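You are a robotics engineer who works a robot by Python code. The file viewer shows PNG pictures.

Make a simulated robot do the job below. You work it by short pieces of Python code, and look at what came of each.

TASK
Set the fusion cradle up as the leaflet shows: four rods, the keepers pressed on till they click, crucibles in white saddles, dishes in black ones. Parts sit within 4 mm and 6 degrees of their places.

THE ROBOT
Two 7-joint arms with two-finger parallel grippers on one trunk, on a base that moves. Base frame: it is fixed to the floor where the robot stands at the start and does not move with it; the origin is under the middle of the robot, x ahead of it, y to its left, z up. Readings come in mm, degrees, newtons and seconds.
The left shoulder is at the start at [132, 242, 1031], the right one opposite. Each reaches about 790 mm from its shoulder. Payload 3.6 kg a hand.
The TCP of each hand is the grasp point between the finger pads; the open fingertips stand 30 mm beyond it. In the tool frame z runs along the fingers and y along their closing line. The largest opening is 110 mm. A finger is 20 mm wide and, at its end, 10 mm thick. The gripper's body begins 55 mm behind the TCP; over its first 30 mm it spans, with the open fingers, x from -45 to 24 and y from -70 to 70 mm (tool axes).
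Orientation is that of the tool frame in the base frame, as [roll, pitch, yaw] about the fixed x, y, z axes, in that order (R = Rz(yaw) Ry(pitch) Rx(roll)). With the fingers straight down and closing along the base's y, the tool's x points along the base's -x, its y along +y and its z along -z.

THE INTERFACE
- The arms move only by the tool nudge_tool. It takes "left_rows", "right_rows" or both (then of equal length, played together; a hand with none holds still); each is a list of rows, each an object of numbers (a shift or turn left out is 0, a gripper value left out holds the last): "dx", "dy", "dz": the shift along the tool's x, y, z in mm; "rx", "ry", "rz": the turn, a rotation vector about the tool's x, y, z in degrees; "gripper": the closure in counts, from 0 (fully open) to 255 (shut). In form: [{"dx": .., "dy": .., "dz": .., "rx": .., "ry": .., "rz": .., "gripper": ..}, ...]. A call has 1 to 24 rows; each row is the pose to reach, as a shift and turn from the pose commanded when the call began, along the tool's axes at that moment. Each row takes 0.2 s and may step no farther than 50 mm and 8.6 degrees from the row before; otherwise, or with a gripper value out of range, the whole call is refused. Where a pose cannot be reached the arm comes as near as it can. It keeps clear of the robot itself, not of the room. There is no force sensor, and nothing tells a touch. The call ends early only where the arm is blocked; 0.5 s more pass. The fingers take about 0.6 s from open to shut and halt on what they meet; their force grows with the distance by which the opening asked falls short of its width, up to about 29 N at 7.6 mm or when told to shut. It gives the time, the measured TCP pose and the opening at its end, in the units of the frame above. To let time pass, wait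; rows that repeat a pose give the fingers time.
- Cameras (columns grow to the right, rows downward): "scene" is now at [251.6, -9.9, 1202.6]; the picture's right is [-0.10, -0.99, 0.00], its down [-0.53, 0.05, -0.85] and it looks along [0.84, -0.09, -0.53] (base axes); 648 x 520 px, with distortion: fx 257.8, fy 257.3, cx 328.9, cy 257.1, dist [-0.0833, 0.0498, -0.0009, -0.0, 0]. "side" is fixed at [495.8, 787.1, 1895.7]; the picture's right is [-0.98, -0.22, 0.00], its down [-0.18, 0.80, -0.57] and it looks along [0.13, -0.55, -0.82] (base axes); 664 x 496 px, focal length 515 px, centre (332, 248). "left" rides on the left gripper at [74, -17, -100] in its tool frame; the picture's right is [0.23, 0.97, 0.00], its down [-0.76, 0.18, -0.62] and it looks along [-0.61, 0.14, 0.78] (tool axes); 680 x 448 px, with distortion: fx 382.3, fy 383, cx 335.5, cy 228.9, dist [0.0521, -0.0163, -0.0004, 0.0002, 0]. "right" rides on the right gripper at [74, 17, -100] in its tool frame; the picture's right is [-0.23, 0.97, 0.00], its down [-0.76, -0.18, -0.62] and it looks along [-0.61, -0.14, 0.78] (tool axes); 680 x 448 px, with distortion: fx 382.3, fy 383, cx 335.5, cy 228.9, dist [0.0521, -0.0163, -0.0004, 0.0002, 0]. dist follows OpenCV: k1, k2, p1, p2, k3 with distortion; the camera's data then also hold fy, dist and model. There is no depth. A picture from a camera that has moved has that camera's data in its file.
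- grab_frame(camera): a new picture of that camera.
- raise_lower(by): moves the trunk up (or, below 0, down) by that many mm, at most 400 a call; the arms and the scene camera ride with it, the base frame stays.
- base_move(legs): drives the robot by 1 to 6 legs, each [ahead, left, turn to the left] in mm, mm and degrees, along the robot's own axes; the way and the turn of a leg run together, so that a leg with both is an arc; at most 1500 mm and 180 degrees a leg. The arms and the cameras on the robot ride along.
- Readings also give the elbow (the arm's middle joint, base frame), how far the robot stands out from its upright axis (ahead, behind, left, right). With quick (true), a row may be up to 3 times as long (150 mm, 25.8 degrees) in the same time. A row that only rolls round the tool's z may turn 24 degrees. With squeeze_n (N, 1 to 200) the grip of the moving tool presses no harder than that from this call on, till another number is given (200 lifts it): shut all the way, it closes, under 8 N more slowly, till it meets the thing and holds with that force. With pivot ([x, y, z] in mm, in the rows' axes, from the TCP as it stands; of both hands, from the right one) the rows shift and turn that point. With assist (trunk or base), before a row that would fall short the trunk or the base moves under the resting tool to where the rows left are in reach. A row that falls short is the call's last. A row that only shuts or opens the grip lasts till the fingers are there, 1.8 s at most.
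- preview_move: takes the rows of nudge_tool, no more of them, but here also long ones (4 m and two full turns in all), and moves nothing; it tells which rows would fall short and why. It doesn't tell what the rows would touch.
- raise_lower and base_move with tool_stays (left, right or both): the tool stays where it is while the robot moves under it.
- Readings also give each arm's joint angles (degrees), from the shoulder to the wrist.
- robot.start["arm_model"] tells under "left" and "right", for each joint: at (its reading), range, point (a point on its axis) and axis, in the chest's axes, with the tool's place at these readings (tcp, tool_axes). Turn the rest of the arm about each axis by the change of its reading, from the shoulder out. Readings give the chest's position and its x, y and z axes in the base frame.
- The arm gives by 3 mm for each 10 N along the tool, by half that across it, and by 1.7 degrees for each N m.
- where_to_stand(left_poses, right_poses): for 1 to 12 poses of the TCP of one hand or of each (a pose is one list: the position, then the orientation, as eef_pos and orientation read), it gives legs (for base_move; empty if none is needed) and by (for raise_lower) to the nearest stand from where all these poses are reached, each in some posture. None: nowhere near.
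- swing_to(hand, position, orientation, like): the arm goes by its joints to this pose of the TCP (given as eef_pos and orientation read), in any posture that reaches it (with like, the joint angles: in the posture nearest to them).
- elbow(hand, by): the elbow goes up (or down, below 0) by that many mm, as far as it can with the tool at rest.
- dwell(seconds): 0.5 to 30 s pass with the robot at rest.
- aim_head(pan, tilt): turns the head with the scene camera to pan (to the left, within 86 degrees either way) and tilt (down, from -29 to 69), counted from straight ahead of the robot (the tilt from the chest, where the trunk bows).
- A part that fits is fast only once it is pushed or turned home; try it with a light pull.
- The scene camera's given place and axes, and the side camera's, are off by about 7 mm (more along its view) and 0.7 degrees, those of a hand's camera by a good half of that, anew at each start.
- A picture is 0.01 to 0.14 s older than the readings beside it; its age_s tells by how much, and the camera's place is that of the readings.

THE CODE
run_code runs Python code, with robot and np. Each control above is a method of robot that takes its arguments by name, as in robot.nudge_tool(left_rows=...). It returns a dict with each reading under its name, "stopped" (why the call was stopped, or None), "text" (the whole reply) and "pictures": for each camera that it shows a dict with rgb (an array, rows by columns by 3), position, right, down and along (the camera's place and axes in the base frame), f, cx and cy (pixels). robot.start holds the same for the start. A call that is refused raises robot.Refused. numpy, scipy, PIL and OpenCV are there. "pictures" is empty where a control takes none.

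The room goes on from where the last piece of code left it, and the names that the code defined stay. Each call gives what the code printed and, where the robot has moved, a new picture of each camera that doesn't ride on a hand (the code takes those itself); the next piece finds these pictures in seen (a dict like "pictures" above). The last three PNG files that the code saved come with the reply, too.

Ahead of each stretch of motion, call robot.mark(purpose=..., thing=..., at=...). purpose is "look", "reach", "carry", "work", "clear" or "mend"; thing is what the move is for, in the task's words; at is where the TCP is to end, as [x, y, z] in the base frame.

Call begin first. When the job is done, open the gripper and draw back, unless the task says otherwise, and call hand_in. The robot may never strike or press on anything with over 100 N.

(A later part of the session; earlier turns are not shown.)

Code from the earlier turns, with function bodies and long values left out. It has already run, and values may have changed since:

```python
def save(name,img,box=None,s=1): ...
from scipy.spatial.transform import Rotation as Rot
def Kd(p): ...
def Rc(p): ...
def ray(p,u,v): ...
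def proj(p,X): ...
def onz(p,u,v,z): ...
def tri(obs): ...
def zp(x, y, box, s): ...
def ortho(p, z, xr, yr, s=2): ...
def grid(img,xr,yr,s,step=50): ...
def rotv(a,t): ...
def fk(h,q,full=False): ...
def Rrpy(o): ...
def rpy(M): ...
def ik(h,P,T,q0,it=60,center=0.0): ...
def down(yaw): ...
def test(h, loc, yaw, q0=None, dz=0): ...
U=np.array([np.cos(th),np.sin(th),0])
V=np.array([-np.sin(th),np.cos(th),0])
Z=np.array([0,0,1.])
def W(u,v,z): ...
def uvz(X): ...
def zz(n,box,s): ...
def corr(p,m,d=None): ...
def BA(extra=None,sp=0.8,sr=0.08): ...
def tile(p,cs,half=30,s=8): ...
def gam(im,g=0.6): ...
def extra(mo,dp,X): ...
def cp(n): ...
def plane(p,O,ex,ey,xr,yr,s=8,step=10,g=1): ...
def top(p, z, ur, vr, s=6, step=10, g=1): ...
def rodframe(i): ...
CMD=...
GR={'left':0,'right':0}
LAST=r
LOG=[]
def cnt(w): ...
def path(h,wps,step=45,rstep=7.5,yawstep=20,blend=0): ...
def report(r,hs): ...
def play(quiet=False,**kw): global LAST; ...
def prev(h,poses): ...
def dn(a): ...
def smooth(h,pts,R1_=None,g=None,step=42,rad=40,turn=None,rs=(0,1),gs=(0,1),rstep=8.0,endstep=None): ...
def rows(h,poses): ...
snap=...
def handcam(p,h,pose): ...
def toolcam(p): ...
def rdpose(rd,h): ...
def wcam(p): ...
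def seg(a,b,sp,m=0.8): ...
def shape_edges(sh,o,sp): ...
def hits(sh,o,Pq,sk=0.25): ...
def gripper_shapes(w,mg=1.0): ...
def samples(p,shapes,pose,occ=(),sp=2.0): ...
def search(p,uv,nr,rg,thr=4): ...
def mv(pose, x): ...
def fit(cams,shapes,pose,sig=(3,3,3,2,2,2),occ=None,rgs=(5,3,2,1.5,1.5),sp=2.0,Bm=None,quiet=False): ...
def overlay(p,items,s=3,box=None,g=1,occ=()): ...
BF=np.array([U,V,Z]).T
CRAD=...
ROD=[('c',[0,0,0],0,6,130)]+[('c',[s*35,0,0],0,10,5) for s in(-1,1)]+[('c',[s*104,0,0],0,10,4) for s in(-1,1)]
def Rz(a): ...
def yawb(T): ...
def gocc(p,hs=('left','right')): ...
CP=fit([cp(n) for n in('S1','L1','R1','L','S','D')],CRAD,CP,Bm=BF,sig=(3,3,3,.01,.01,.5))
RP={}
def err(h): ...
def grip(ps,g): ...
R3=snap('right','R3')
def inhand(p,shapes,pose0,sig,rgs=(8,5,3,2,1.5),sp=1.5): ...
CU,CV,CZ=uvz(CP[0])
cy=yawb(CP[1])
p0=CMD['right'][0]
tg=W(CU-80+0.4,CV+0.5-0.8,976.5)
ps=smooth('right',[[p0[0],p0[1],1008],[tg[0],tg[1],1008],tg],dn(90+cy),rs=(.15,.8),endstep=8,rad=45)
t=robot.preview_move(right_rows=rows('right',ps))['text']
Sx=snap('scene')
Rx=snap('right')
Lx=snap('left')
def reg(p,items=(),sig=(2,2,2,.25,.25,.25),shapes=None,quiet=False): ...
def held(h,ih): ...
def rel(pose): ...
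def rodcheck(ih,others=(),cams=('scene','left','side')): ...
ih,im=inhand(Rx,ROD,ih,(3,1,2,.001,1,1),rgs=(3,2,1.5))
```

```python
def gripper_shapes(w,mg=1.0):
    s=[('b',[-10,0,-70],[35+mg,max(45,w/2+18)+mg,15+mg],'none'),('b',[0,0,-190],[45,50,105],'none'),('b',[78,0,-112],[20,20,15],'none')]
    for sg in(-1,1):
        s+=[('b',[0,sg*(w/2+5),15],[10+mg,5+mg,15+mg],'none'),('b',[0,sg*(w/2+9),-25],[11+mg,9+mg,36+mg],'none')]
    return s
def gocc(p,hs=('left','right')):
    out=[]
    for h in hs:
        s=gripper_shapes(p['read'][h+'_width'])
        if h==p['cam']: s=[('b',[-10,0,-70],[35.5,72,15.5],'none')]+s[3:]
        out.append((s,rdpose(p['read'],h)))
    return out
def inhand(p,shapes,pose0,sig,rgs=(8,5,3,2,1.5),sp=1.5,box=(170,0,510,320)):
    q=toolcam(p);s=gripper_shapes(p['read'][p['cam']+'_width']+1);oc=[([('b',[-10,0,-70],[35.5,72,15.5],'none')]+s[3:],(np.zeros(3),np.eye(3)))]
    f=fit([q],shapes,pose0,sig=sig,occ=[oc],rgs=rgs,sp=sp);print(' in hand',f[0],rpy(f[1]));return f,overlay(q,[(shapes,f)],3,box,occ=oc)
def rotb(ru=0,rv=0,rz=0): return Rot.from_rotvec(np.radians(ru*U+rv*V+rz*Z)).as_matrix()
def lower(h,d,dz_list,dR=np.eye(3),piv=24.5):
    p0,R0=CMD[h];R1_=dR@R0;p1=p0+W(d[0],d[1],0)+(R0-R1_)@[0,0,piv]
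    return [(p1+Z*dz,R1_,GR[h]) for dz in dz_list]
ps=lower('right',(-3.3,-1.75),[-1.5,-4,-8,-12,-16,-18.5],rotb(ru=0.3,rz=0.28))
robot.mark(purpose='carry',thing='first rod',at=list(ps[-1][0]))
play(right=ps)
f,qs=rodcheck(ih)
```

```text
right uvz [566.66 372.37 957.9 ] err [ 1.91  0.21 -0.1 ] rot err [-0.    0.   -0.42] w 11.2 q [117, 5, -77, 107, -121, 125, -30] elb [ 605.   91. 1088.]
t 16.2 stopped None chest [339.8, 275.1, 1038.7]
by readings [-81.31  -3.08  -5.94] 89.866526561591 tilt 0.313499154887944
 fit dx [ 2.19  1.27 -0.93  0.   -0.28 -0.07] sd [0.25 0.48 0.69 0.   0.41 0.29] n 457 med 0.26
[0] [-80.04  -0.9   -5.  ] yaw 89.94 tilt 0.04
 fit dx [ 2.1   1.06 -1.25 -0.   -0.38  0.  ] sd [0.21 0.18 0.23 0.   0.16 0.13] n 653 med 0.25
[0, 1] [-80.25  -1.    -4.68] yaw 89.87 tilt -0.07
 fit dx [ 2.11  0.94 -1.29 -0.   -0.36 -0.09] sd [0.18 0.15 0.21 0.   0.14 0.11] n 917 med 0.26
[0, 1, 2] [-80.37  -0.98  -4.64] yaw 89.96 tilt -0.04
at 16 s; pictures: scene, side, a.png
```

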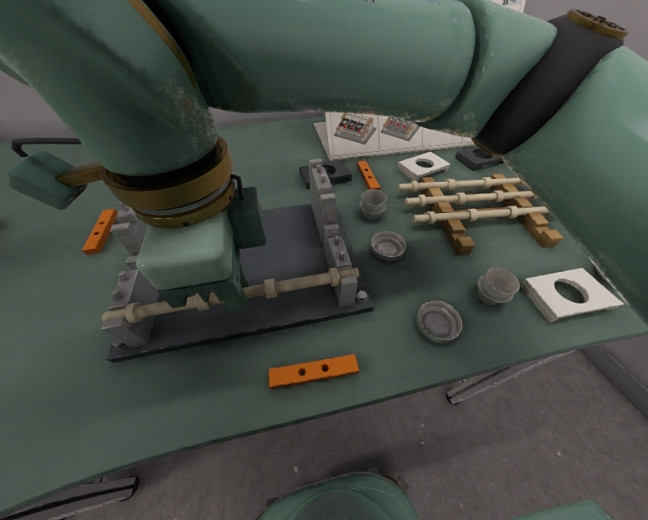

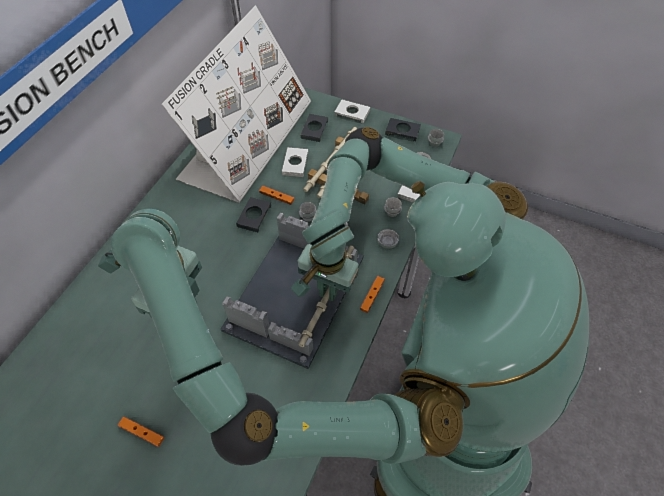

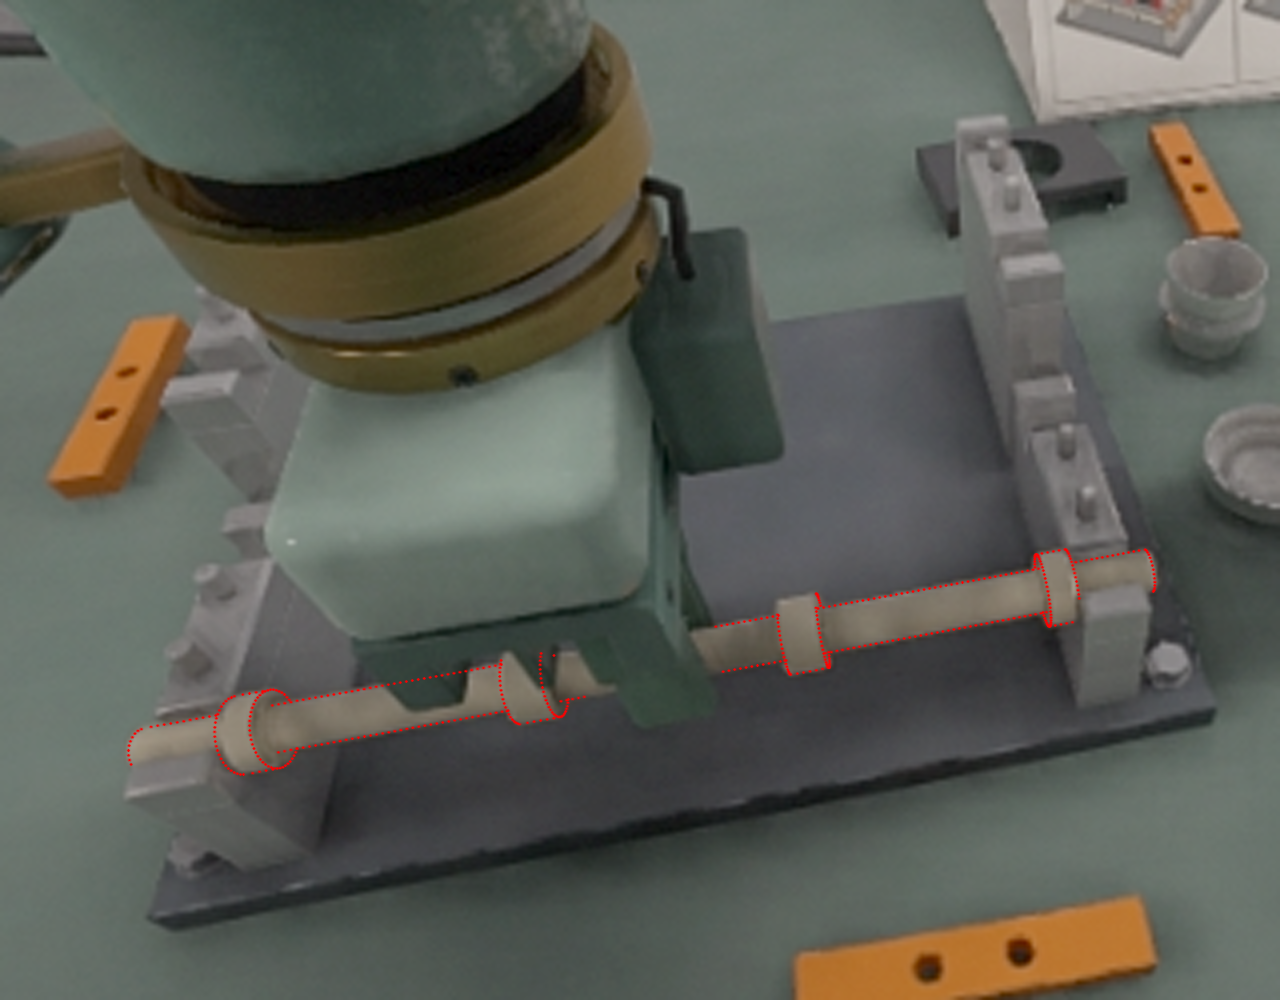

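```python
PLACED=[(ROD,(CP[0]+CP[1]@[-80,-.8,-5],CP[1]@Rz(90)))]
def release(h,w):
    return [(CMD[h][0],CMD[h][1],cnt(w))]
def seq(h,first,*a,**k):
    """a smooth path that starts after the poses in first"""
    sv=CMD[h],GR[h];CMD[h]=first[-1][:2];GR[h]=first[-1][2]
    try: out=smooth(h,*a,**k)
    finally: CMD[h],GR[h]=sv
    return first+out
def up(p,z): return np.array([p[0],p[1],z])
def fetch_rod(i,zc,wopen=30):
    c,d=rodframe(i);tg=up(c+W(1.2,-2.3,0),923);Rg=down(np.degrees(np.arctan2(d[1],d[0]))+.3)
    p0=CMD['right'][0]
    robot.mark(purpose='clear',thing='rod',at=list(up(p0,zc)))
    ps=seq('right',release('right',wopen),[up(p0,zc),up(tg,zc),tg],Rg,cnt(32),rs=(.2,.75),endstep=6,rad=45)
    play(right=ps[:1],quiet=True)
    robot.mark(purpose='reach',thing='rod %d'%i,at=list(tg))
    play(right=grip(ps[1:],255))
    ih,im=inhand(snap('right'),ROD,(np.array([0,0,25.]),np.eye(3)),(3,1,1,.001,1,1));save('b.png',im);return ih
ih=fetch_rod(2,1015)
```

```text
right uvz [653.26 -16.56 925.8 ] err [-1.71 -1.63  2.8 ] rot err [-0.03 -0.3  -0.2 ] w 11.1 q [125, 70, -94, 114, -122, 122, -82] elb [ 425. -190. 1068.]
t 20.7 stopped None chest [340.7, 274.6, 1036.6]
 fit dx [ 0.34  0.04  0.4  -0.   -0.35 -0.12] sd [0.47 0.18 0.82 0.   0.85 0.22] n 93 med 0.21
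 in hand [ 0.34  0.04 25.4 ] [ 0.   -0.35 -0.12]
at 21 s; pictures: scene, side, b.png
```

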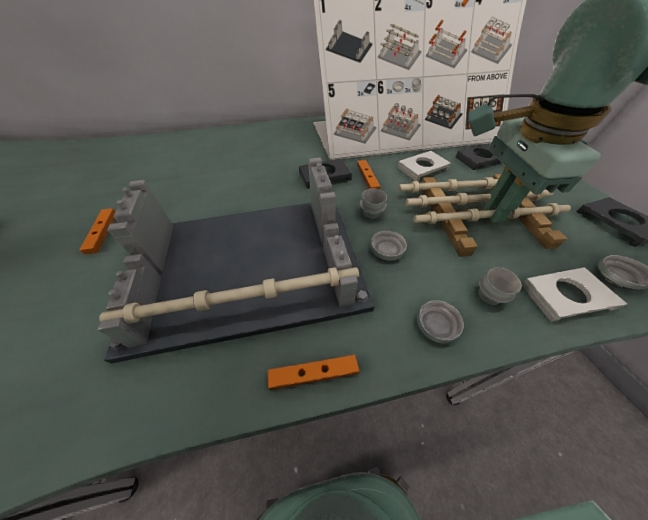

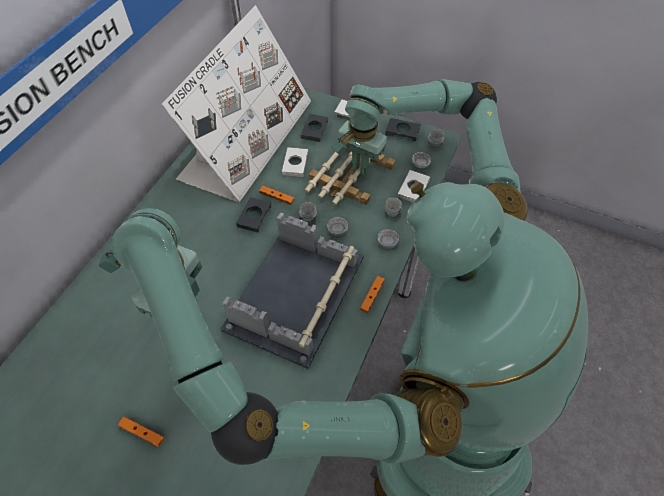

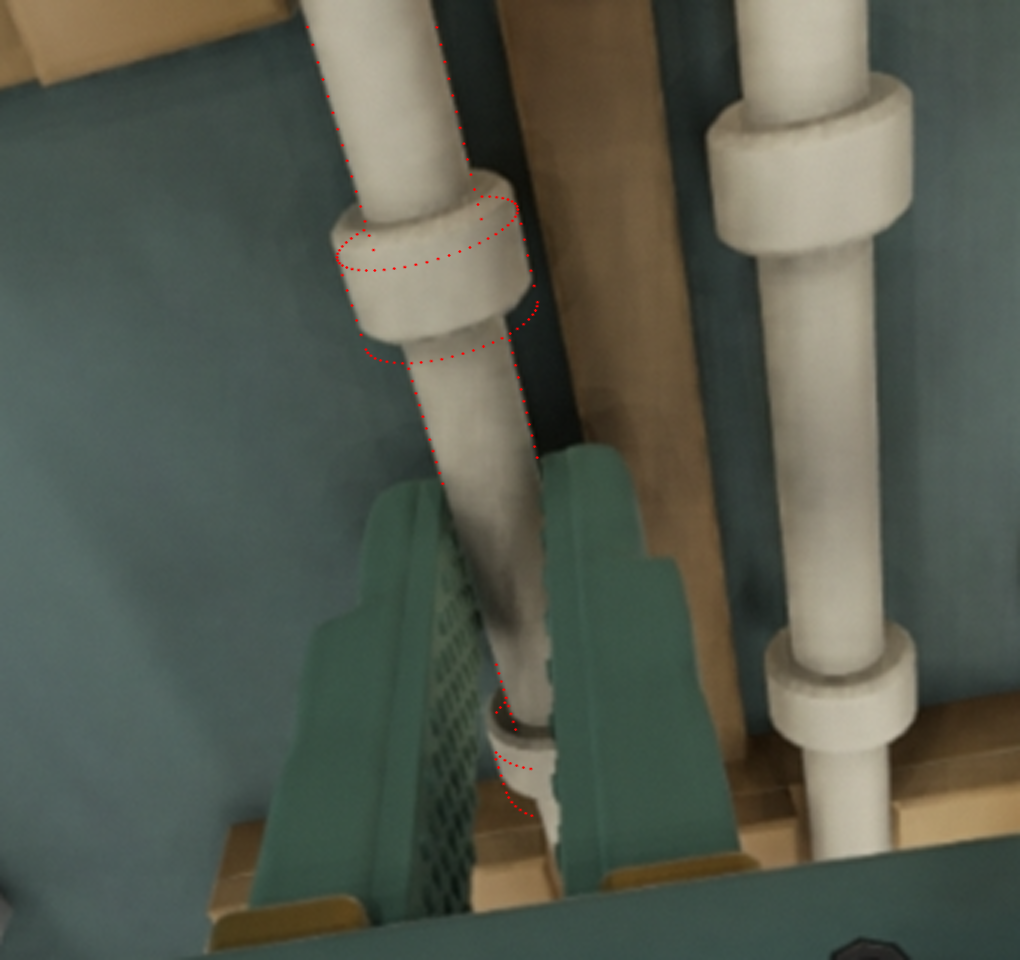

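```python
Rx=snap('right')
for x0,z0 in((2,25),(2,28),(3,27)):
    ih,im=inhand(Rx,ROD,(np.array([x0,0,z0*1.]),np.eye(3)),(3,1,3,.001,1,1),rgs=(5,3,2,1.5))
save('b.png',im)
q=fit([wcam(Rx)],ROD,(RP[3][0]+[0,0,-2],RP[3][1]),Bm=RP[3][1],sig=(3,3,3,.001,.2,1),occ=[gocc(Rx)],rgs=(8,5,3,2,1.5));print(uvz(q[0]))
q=fit([wcam(R3)],ROD,(RP[2][0]+[0,0,-2],RP[2][1]),Bm=RP[2][1],sig=(3,3,3,.001,.2,1),occ=[gocc(R3)],rgs=(8,5,3,2,1.5));print(uvz(q[0]))
print(Rx['position'],LAST['right_eef_pos'],R3['position'],R3['read']['right_eef_pos'])
```

```text
fit dx [ 0.56 -0.18  1.85  0.    0.12  0.  ] sd [0.38 0.16 0.69 0.   0.54 0.19] n 143 med 0.19
 in hand [ 2.56 -0.18 26.85] [0.   0.12 0.  ]
 fit dx [ 0.43 -0.22 -0.93 -0.    0.02 -0.01] sd [0.4  0.16 0.71 0.   0.55 0.19] n 142 med 0.20
 in hand [ 2.43 -0.22 27.07] [-0.    0.02 -0.01]
 fit dx [-0.49 -0.2  -0.06 -0.    0.09  0.  ] sd [0.39 0.16 0.7  0.   0.54 0.19] n 143 med 0.19
 in hand [ 2.51 -0.2  26.94] [0.   0.09 0.  ]
 fit dx [-2.02  1.55 -0.02 -0.    0.01  0.1 ] sd [0.27 0.11 0.47 0.   0.19 0.12] n 185 med 0.20
[693.84 -18.99 898.64]
 fit dx [-1.81 -2.2  -1.    0.   -0.01  0.29] sd [0.38 0.13 0.62 0.   0.19 0.13] n 161 med 0.26
[655.75 -14.68 897.7 ]
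[ 673.8  -76.6 1026.1] [638.1, -140.9, 925.8] [ 640.8  -62.4 1023.1] [604.2, -126.9, 923.3]
at 21 s; pictures: b.png
```

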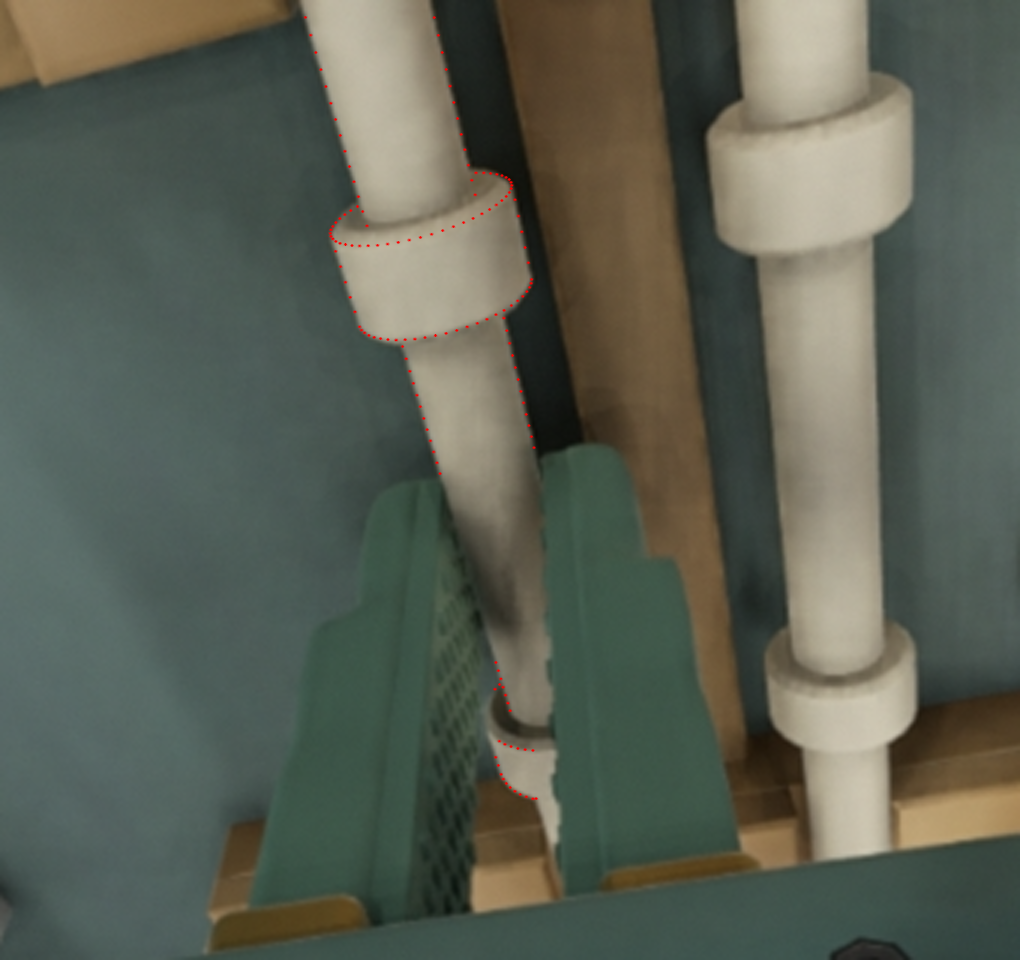

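```python
RROD=LOG[-3][0]['right'][1] if False else rotb(ru=0.3,rz=0.28)@dn(90+cy)
OFF=np.array([3.1,2.9,1.2])
def carry_rod(i,ih,ru,zt,zc):
    p0=CMD['right'][0]
    tg=W(CU+ru,CV,CZ+zt+14)-dn(90)@ih[0]-W(*OFF)
    ps=smooth('right',[up(p0,zc),up(tg,zc),tg],RROD,rs=(.15,.8),endstep=8,rad=45)
    t=robot.preview_move(right_rows=rows('right',ps))['text'];print(t);assert 'every row' in t
    robot.mark(purpose='carry',thing='rod %d'%i,at=list(tg))
    play(right=ps)
    ih,im=inhand(snap('right'),ROD,ih,(3,1,2,.001,1,1),rgs=(3,2,1.5))
    return ih,rodcheck(ih,PLACED)[0]
ih,f=carry_rod(2,ih,-20,0,1030)
```

```text
every row is in reach
right uvz [627.9  367.56 975.8 ] err [ 3.15 -1.36 -2.07] rot err [-0.    0.   -0.32] w 11.1 q [120, 6, -78, 95, -122, 127, -44] elb [ 603.   88. 1100.]
t 24.0 stopped None chest [341.7, 273.9, 1035.4]
 fit dx [-0.22 -0.08  0.17  0.    0.11  0.02] sd [0.37 0.17 0.69 0.   0.57 0.2 ] n 141 med 0.23
 in hand [ 2.29 -0.28 27.12] [0.   0.2  0.02]
by readings [-20.03  -4.32  10.57] 89.93862061576726 tilt 0.5019114760045519
 fit dx [ 2.65  2.05 -0.27 -0.   -0.48  0.2 ] sd [0.27 0.64 0.61 0.   0.42 0.43] n 563 med 0.32
[0] [-17.98  -1.68  10.87] yaw 89.74 tilt 0.03
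 fit dx [ 2.67  0.8  -1.38  0.   -0.37  0.12] sd [0.21 0.13 0.15 0.   0.11 0.1 ] n 806 med 0.29
[0, 1] [-19.23  -1.67  11.97] yaw 89.82 tilt 0.13
 fit dx [ 2.6   0.7  -1.33  0.   -0.37  0.02] sd [0.19 0.13 0.15 0.   0.11 0.1 ] n 1129 med 0.30
[0, 1, 2] [-19.33  -1.74  11.93] yaw 89.91 tilt 0.14
at 24 s; pictures: scene, side, a.png
```

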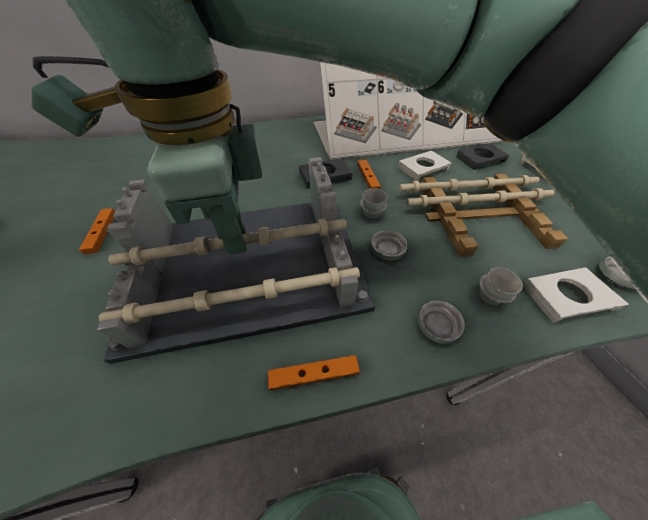

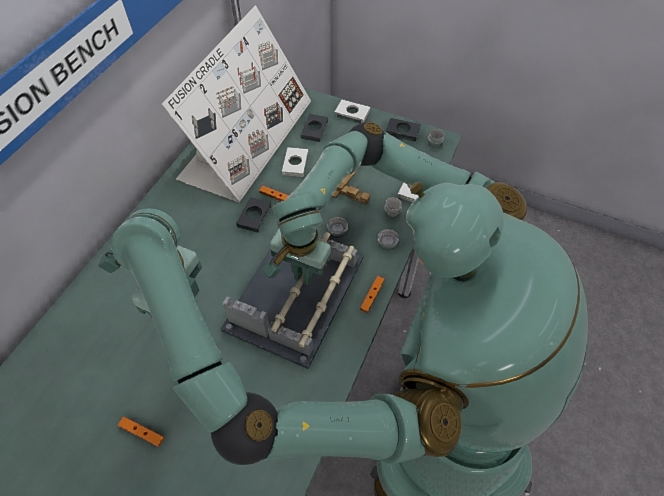

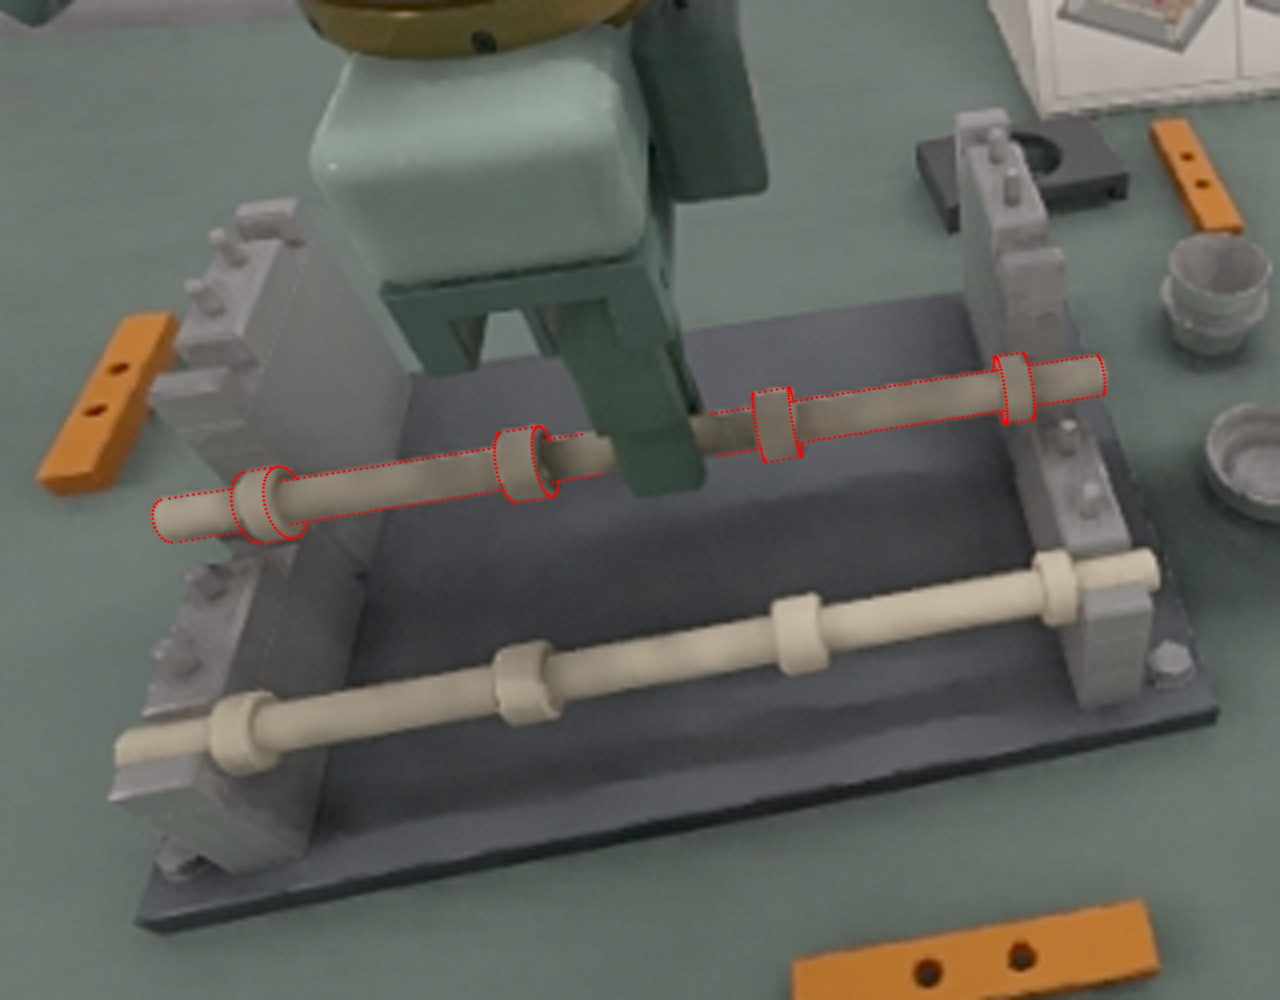

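```python
def seat_rod(i,f,ru,zt,ih):
    e=rel(f)-[ru,0,zt-4.6];ya=yawb(f[1])-cy-90;ti=np.degrees(f[1][2,0])
    H=e[2];dz=[-1,-2.5]+list(np.linspace(-2.5,-H,5)[1:])
    ps=lower('right',-e[:2],dz,rotb(ru=-ti*(abs(ti)>.2),rz=-ya*(abs(ya)>.15)),ih[0][2])
    robot.mark(purpose='carry',thing='rod %d'%i,at=list(ps[-1][0]))
    play(right=ps)
    return rodcheck(ih,PLACED)[0]
f=seat_rod(2,f,-20,0,ih)
```

```text
right uvz [626.08 371.18 962.  ] err [1.99 0.51 0.66] rot err [ 0.   -0.1  -0.42] w 11.1 q [119, 6, -78, 96, -123, 126, -42] elb [ 606.   85. 1088.]
t 25.7 stopped None chest [341.6, 273.8, 1035.4]
by readings [-21.8   -0.7   -3.23] 89.83897307879226 tilt 0.5019538841131549
 fit dx [ 1.68  2.43 -0.03 -0.   -0.22 -0.28] sd [0.27 0.69 0.71 0.   0.39 0.39] n 516 med 0.31
[0] [-19.37   0.97  -3.18] yaw 90.12 tilt 0.28
 fit dx [ 1.61  1.45 -0.99 -0.   -0.44 -0.04] sd [0.2  0.13 0.16 0.   0.13 0.11] n 779 med 0.28
[0, 1] [-20.35   0.9   -2.23] yaw 89.88 tilt 0.06
 fit dx [ 1.58  1.37 -0.95 -0.   -0.45 -0.1 ] sd [0.19 0.13 0.16 0.   0.13 0.11] n 1064 med 0.28
[0, 1, 2] [-20.43   0.87  -2.26] yaw 89.94 tilt 0.06
at 26 s; pictures: scene, side, a.png
```

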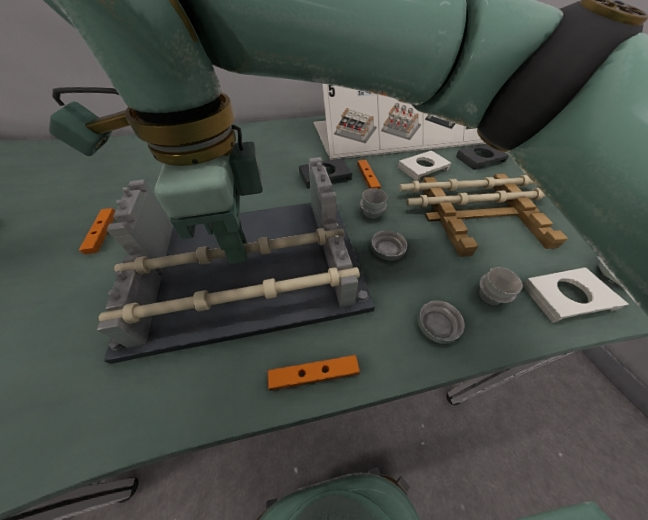

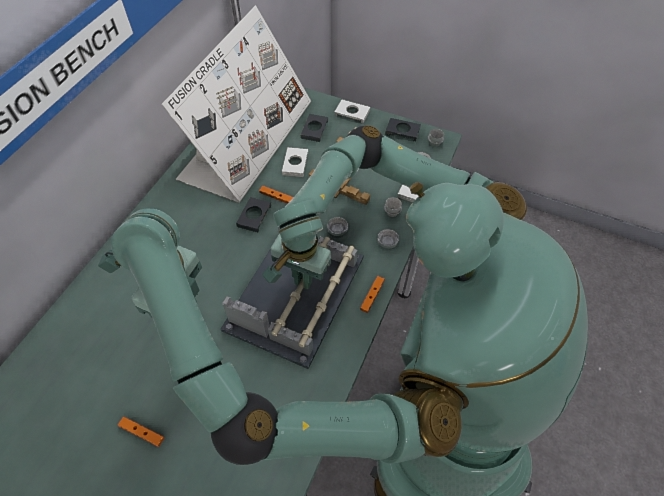

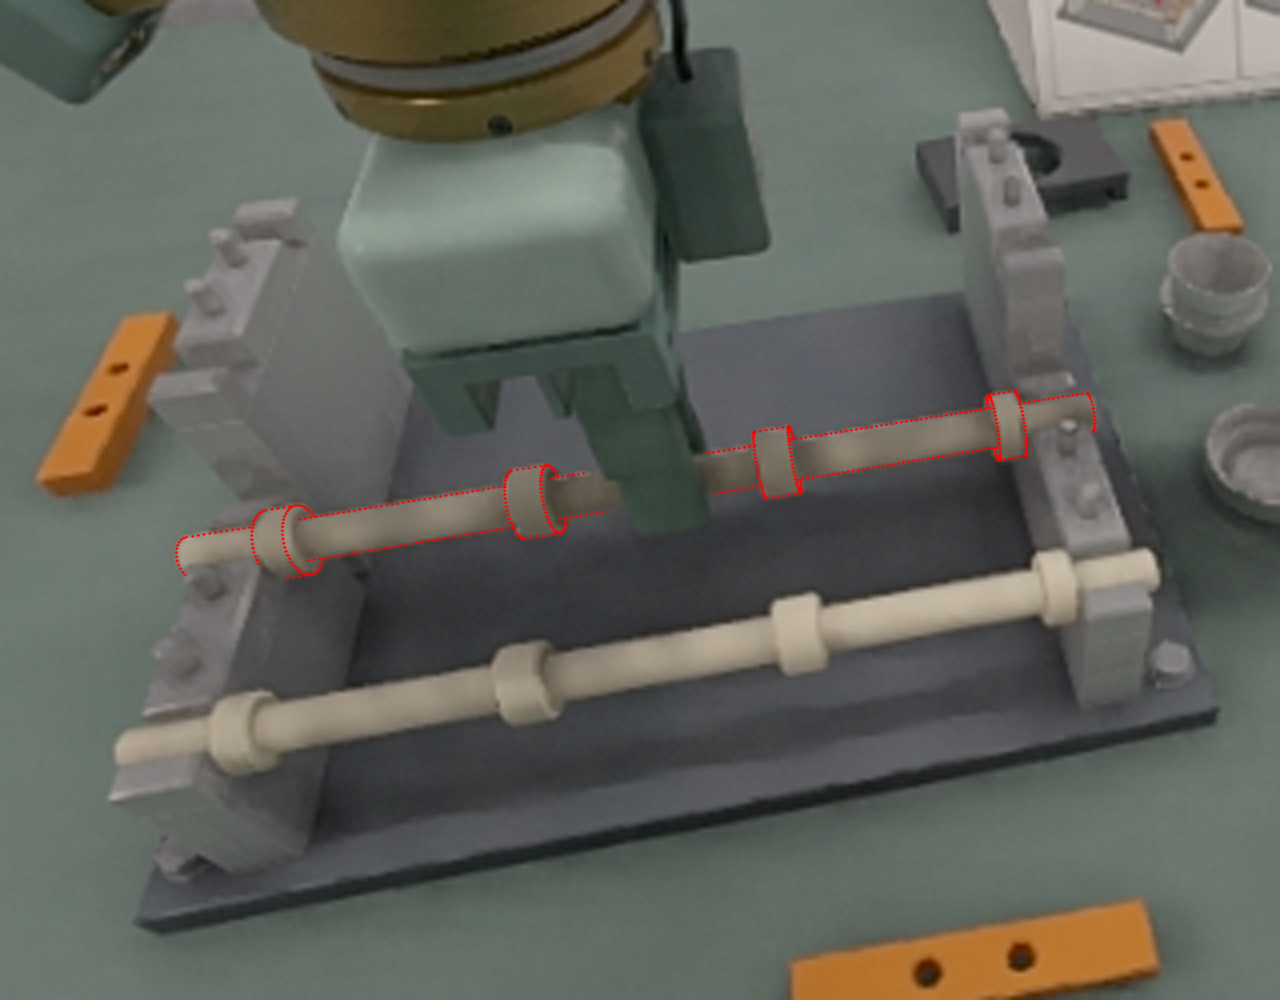

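```python
def tail(ps,ds=(3,1,0)):
    """ease the last stretch of a path so that the arm has settled at its end"""
    pe,Re,ge=ps[-1];d=ps[-2][0]-pe;L_=np.linalg.norm(d);d/=L_
    return ps[:-1]+[(pe+d*x,Re,ge) for x in ds if x<L_*.7]
def fetch_rod(i,zc,wopen=30,dz=0):
    c,d=rodframe(i);tg=up(c+W(1.2,-1.6,0),922);Rg=down(np.degrees(np.arctan2(d[1],d[0]))+.3)
    p0=CMD['right'][0]+Z*dz
    robot.mark(purpose='clear',thing='rod',at=list(up(p0,zc)))
    first=([(p0,CMD['right'][1],GR['right'])] if dz else [])+[(p0,CMD['right'][1],cnt(wopen))]
    play(right=first,quiet=True)
    ps=tail(smooth('right',[up(p0,zc),up(tg,zc),tg],Rg,cnt(32),rs=(.2,.75),endstep=5,rad=45))
    robot.mark(purpose='reach',thing='rod %d'%i,at=list(tg))
    play(right=grip(ps,255))
    Rx=snap('right');best=None
    ih,im=inhand(Rx,ROD,(np.array([0.5,0,24.]),np.eye(3)),(3,1,2,.001,1,1),rgs=(10,8,5,3,2,1.5));save('b.png',im);return ih
PLACED.append((ROD,(CP[0]+CP[1]@[-20,.8,-5],CP[1]@Rz(90))))
ih=fetch_rod(3,1030,dz=-2.3)
```

```text
right uvz [697.17 -21.27 923.6 ] err [ 0.36 -2.51  1.6 ] rot err [ 0.12  0.19 -0.35] w 11.0 q [124, 64, -95, 103, -122, 120, -86] elb [ 451. -174. 1072.]
t 30.3 stopped None chest [339.0, 273.7, 1036.7]
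 fit dx [ 0.39 -0.22  1.79  0.    0.11 -0.11] sd [0.45 0.17 0.77 0.   0.57 0.19] n 142 med 0.24
 in hand [ 0.89 -0.22 25.79] [-0.    0.11 -0.11]
at 30 s; pictures: scene, side, b.png
```

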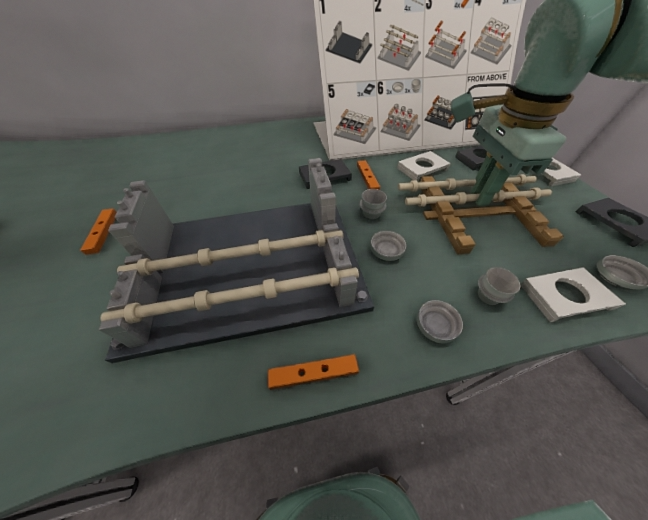

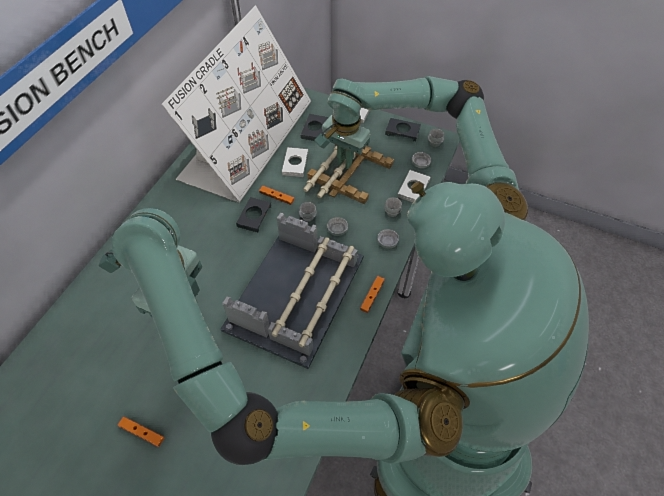

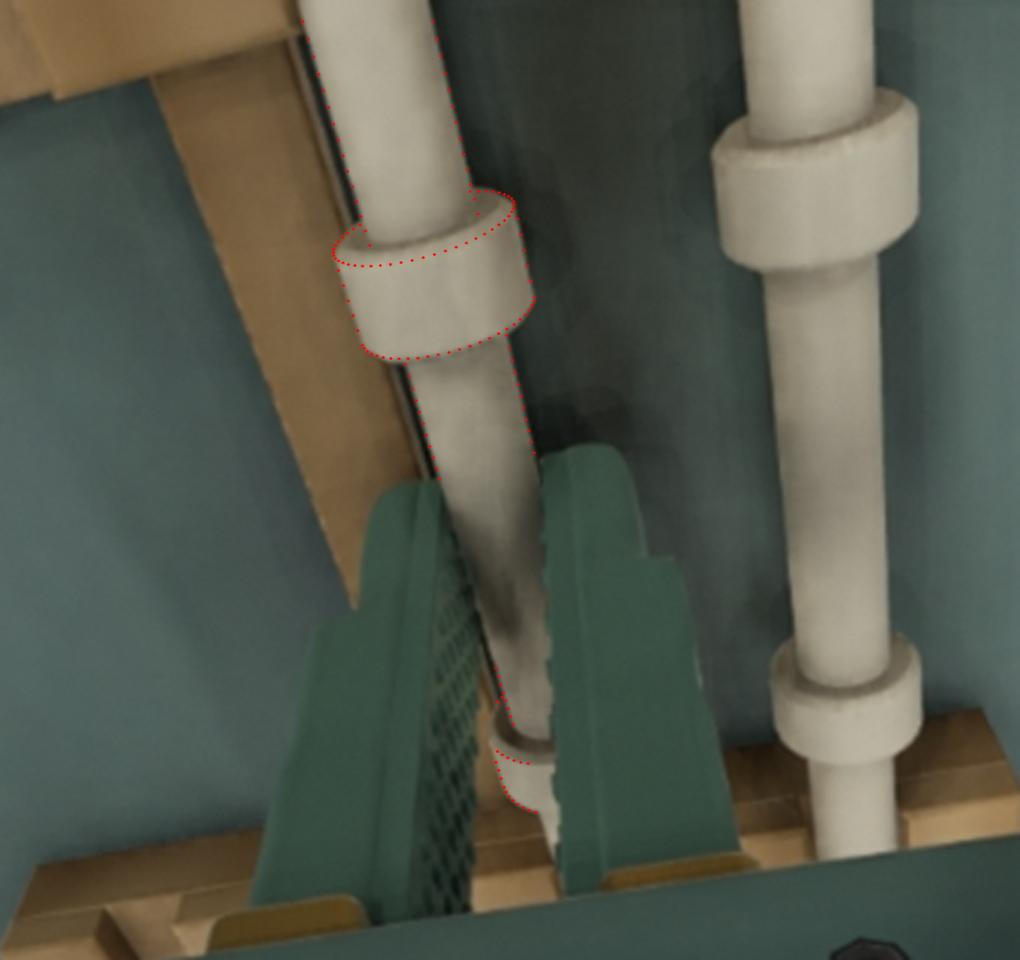

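```python
OFF=np.array([3.1,2.7,1.4])
def carry_rod(i,ih,ru,zt,zc):
    p0=CMD['right'][0]
    tg=W(CU+ru,CV,CZ+zt+14)-dn(90)@ih[0]-W(*OFF)
    ps=tail(smooth('right',[up(p0,zc),up(tg,zc),tg],RROD,rs=(.15,.8),endstep=5,rad=45))
    t=robot.preview_move(right_rows=rows('right',ps))['text'];print(t);assert 'every row' in t
    robot.mark(purpose='carry',thing='rod %d'%i,at=list(tg))
    play(right=ps)
    ih,im=inhand(snap('right'),ROD,ih,(3,1,2,.001,1,1),rgs=(3,2,1.5))
    return ih,rodcheck(ih,PLACED)[0]
ih,f=carry_rod(3,ih,20,35,1055)
```

```text
every row is in reach
right uvz [ 664.55  369.29 1013.8 ] err [-0.22 -1.46  2.28] rot err [-0.1   0.   -0.62] w 11.0 q [126, 4, -79, 83, -121, 130, -55] elb [ 597.   98. 1128.]
t 34.3 stopped None chest [340.1, 274.0, 1034.7]
 fit dx [-0.25 -0.07  0.25  0.    0.04  0.03] sd [0.4  0.17 0.72 0.   0.56 0.19] n 143 med 0.24
 in hand [ 0.64 -0.28 26.04] [-0.    0.16 -0.08]
by readings [16.61 -4.32 49.63] 89.74340684227877 tilt 0.35882408397557747
 fit dx [ 2.44  2.28  1.36 -0.   -0.55  0.48] sd [0.29 0.83 0.59 0.   0.34 0.48] n 542 med 0.37
[0] [18.91 -1.88 48.28] yaw 89.26 tilt -0.19
 fit dx [ 2.58  1.5   0.83  0.   -0.19 -0.05] sd [0.2  0.15 0.15 0.   0.11 0.11] n 793 med 0.34
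[0, 1] [18.12 -1.74 48.82] yaw 89.79 tilt 0.17
 fit dx [ 2.5   1.48  0.85  0.   -0.18 -0.07] sd [0.19 0.14 0.15 0.   0.11 0.11] n 1115 med 0.28
[0, 1, 2] [18.1  -1.83 48.8 ] yaw 89.81 tilt 0.18
at 34 s; pictures: scene, side, a.png
```

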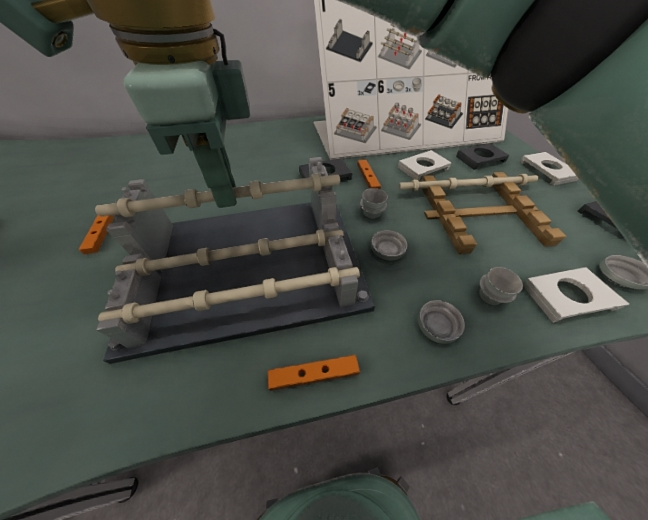

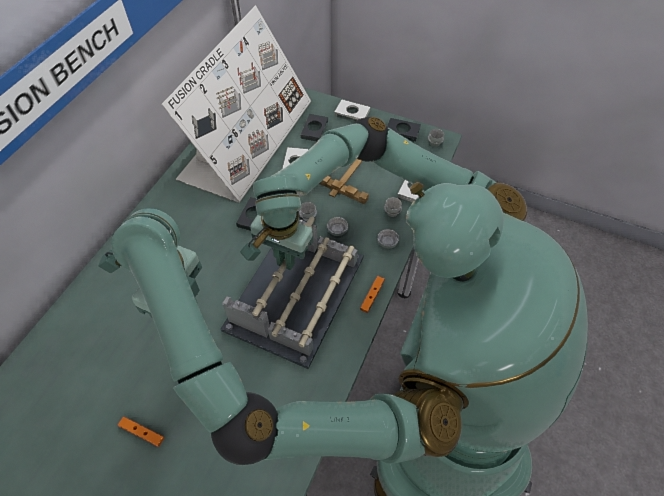

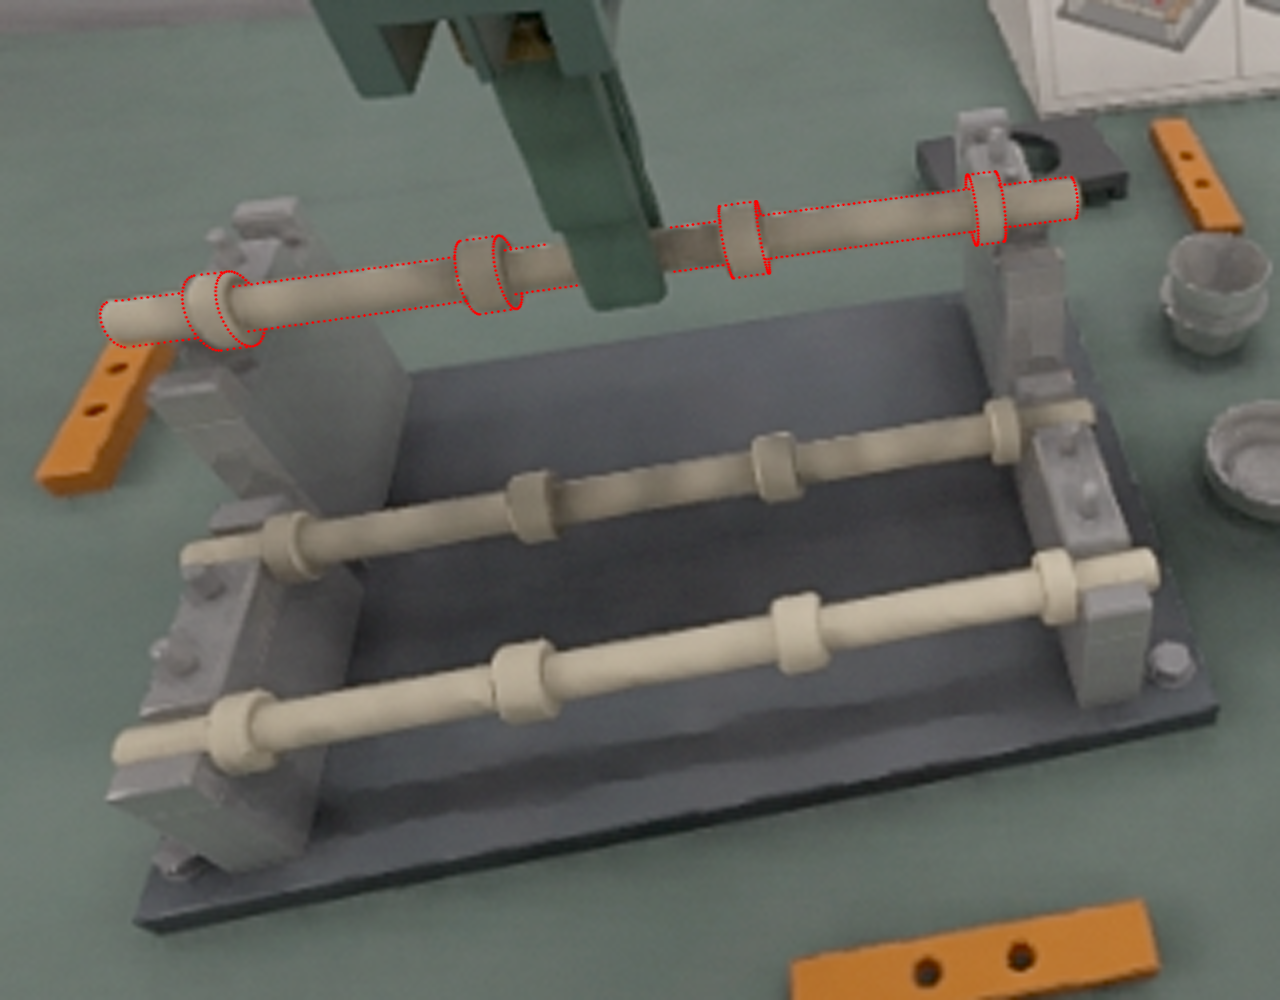

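```python
def seat_rod(i,f,ru,zt,ih,corr_=None):
    e=rel(f)-[ru,0,zt-5];ya=yawb(f[1])-cy-90;ti=np.degrees(f[1][2,0])
    if corr_ is not None: e[:2]=-np.array(corr_)
    H=e[2];dz=[-1,-2.5]+list(np.linspace(-2.5,-H,5)[1:])
    ps=lower('right',-e[:2],dz,rotb(ru=-ti*(abs(ti)>.2),rz=-ya*(abs(ya)>.15)),ih[0][2])
    robot.mark(purpose='carry',thing='rod %d'%i,at=list(ps[-1][0]))
    play(right=ps)
    return rodcheck(ih,PLACED)[0]
f=seat_rod(3,f,20,35,ih,(1.2,1.25))
```

```text
right uvz [667.57 373.13 994.  ] err [1.6  1.14 1.28] rot err [-0.1  -0.1  -0.31] w 11.0 q [122, 4, -79, 84, -124, 129, -54] elb [ 602.  100. 1112.]
t 35.7 stopped None chest [340.6, 274.1, 1036.4]
by readings [19.67 -0.48 29.83] 90.24368392869223 tilt 0.3586836772139496
 fit dx [ 1.68  1.85  1.3  -0.   -0.44  0.03] sd [0.32 0.94 0.71 0.   0.36 0.49] n 496 med 0.32
[0] [21.52  1.22 28.54] yaw 90.21 tilt -0.08
 fit dx [ 1.39  0.36  0.22  0.   -0.49  0.09] sd [0.19 0.16 0.17 0.   0.13 0.13] n 720 med 0.27
[0, 1] [20.03  0.91 29.62] yaw 90.15 tilt -0.13
 fit dx [ 1.33  0.4   0.17 -0.   -0.46  0.11] sd [0.18 0.16 0.17 0.   0.13 0.13] n 997 med 0.26
[0, 1, 2] [20.07  0.85 29.67] yaw 90.13 tilt -0.11
at 36 s; pictures: scene, side, a.png
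```

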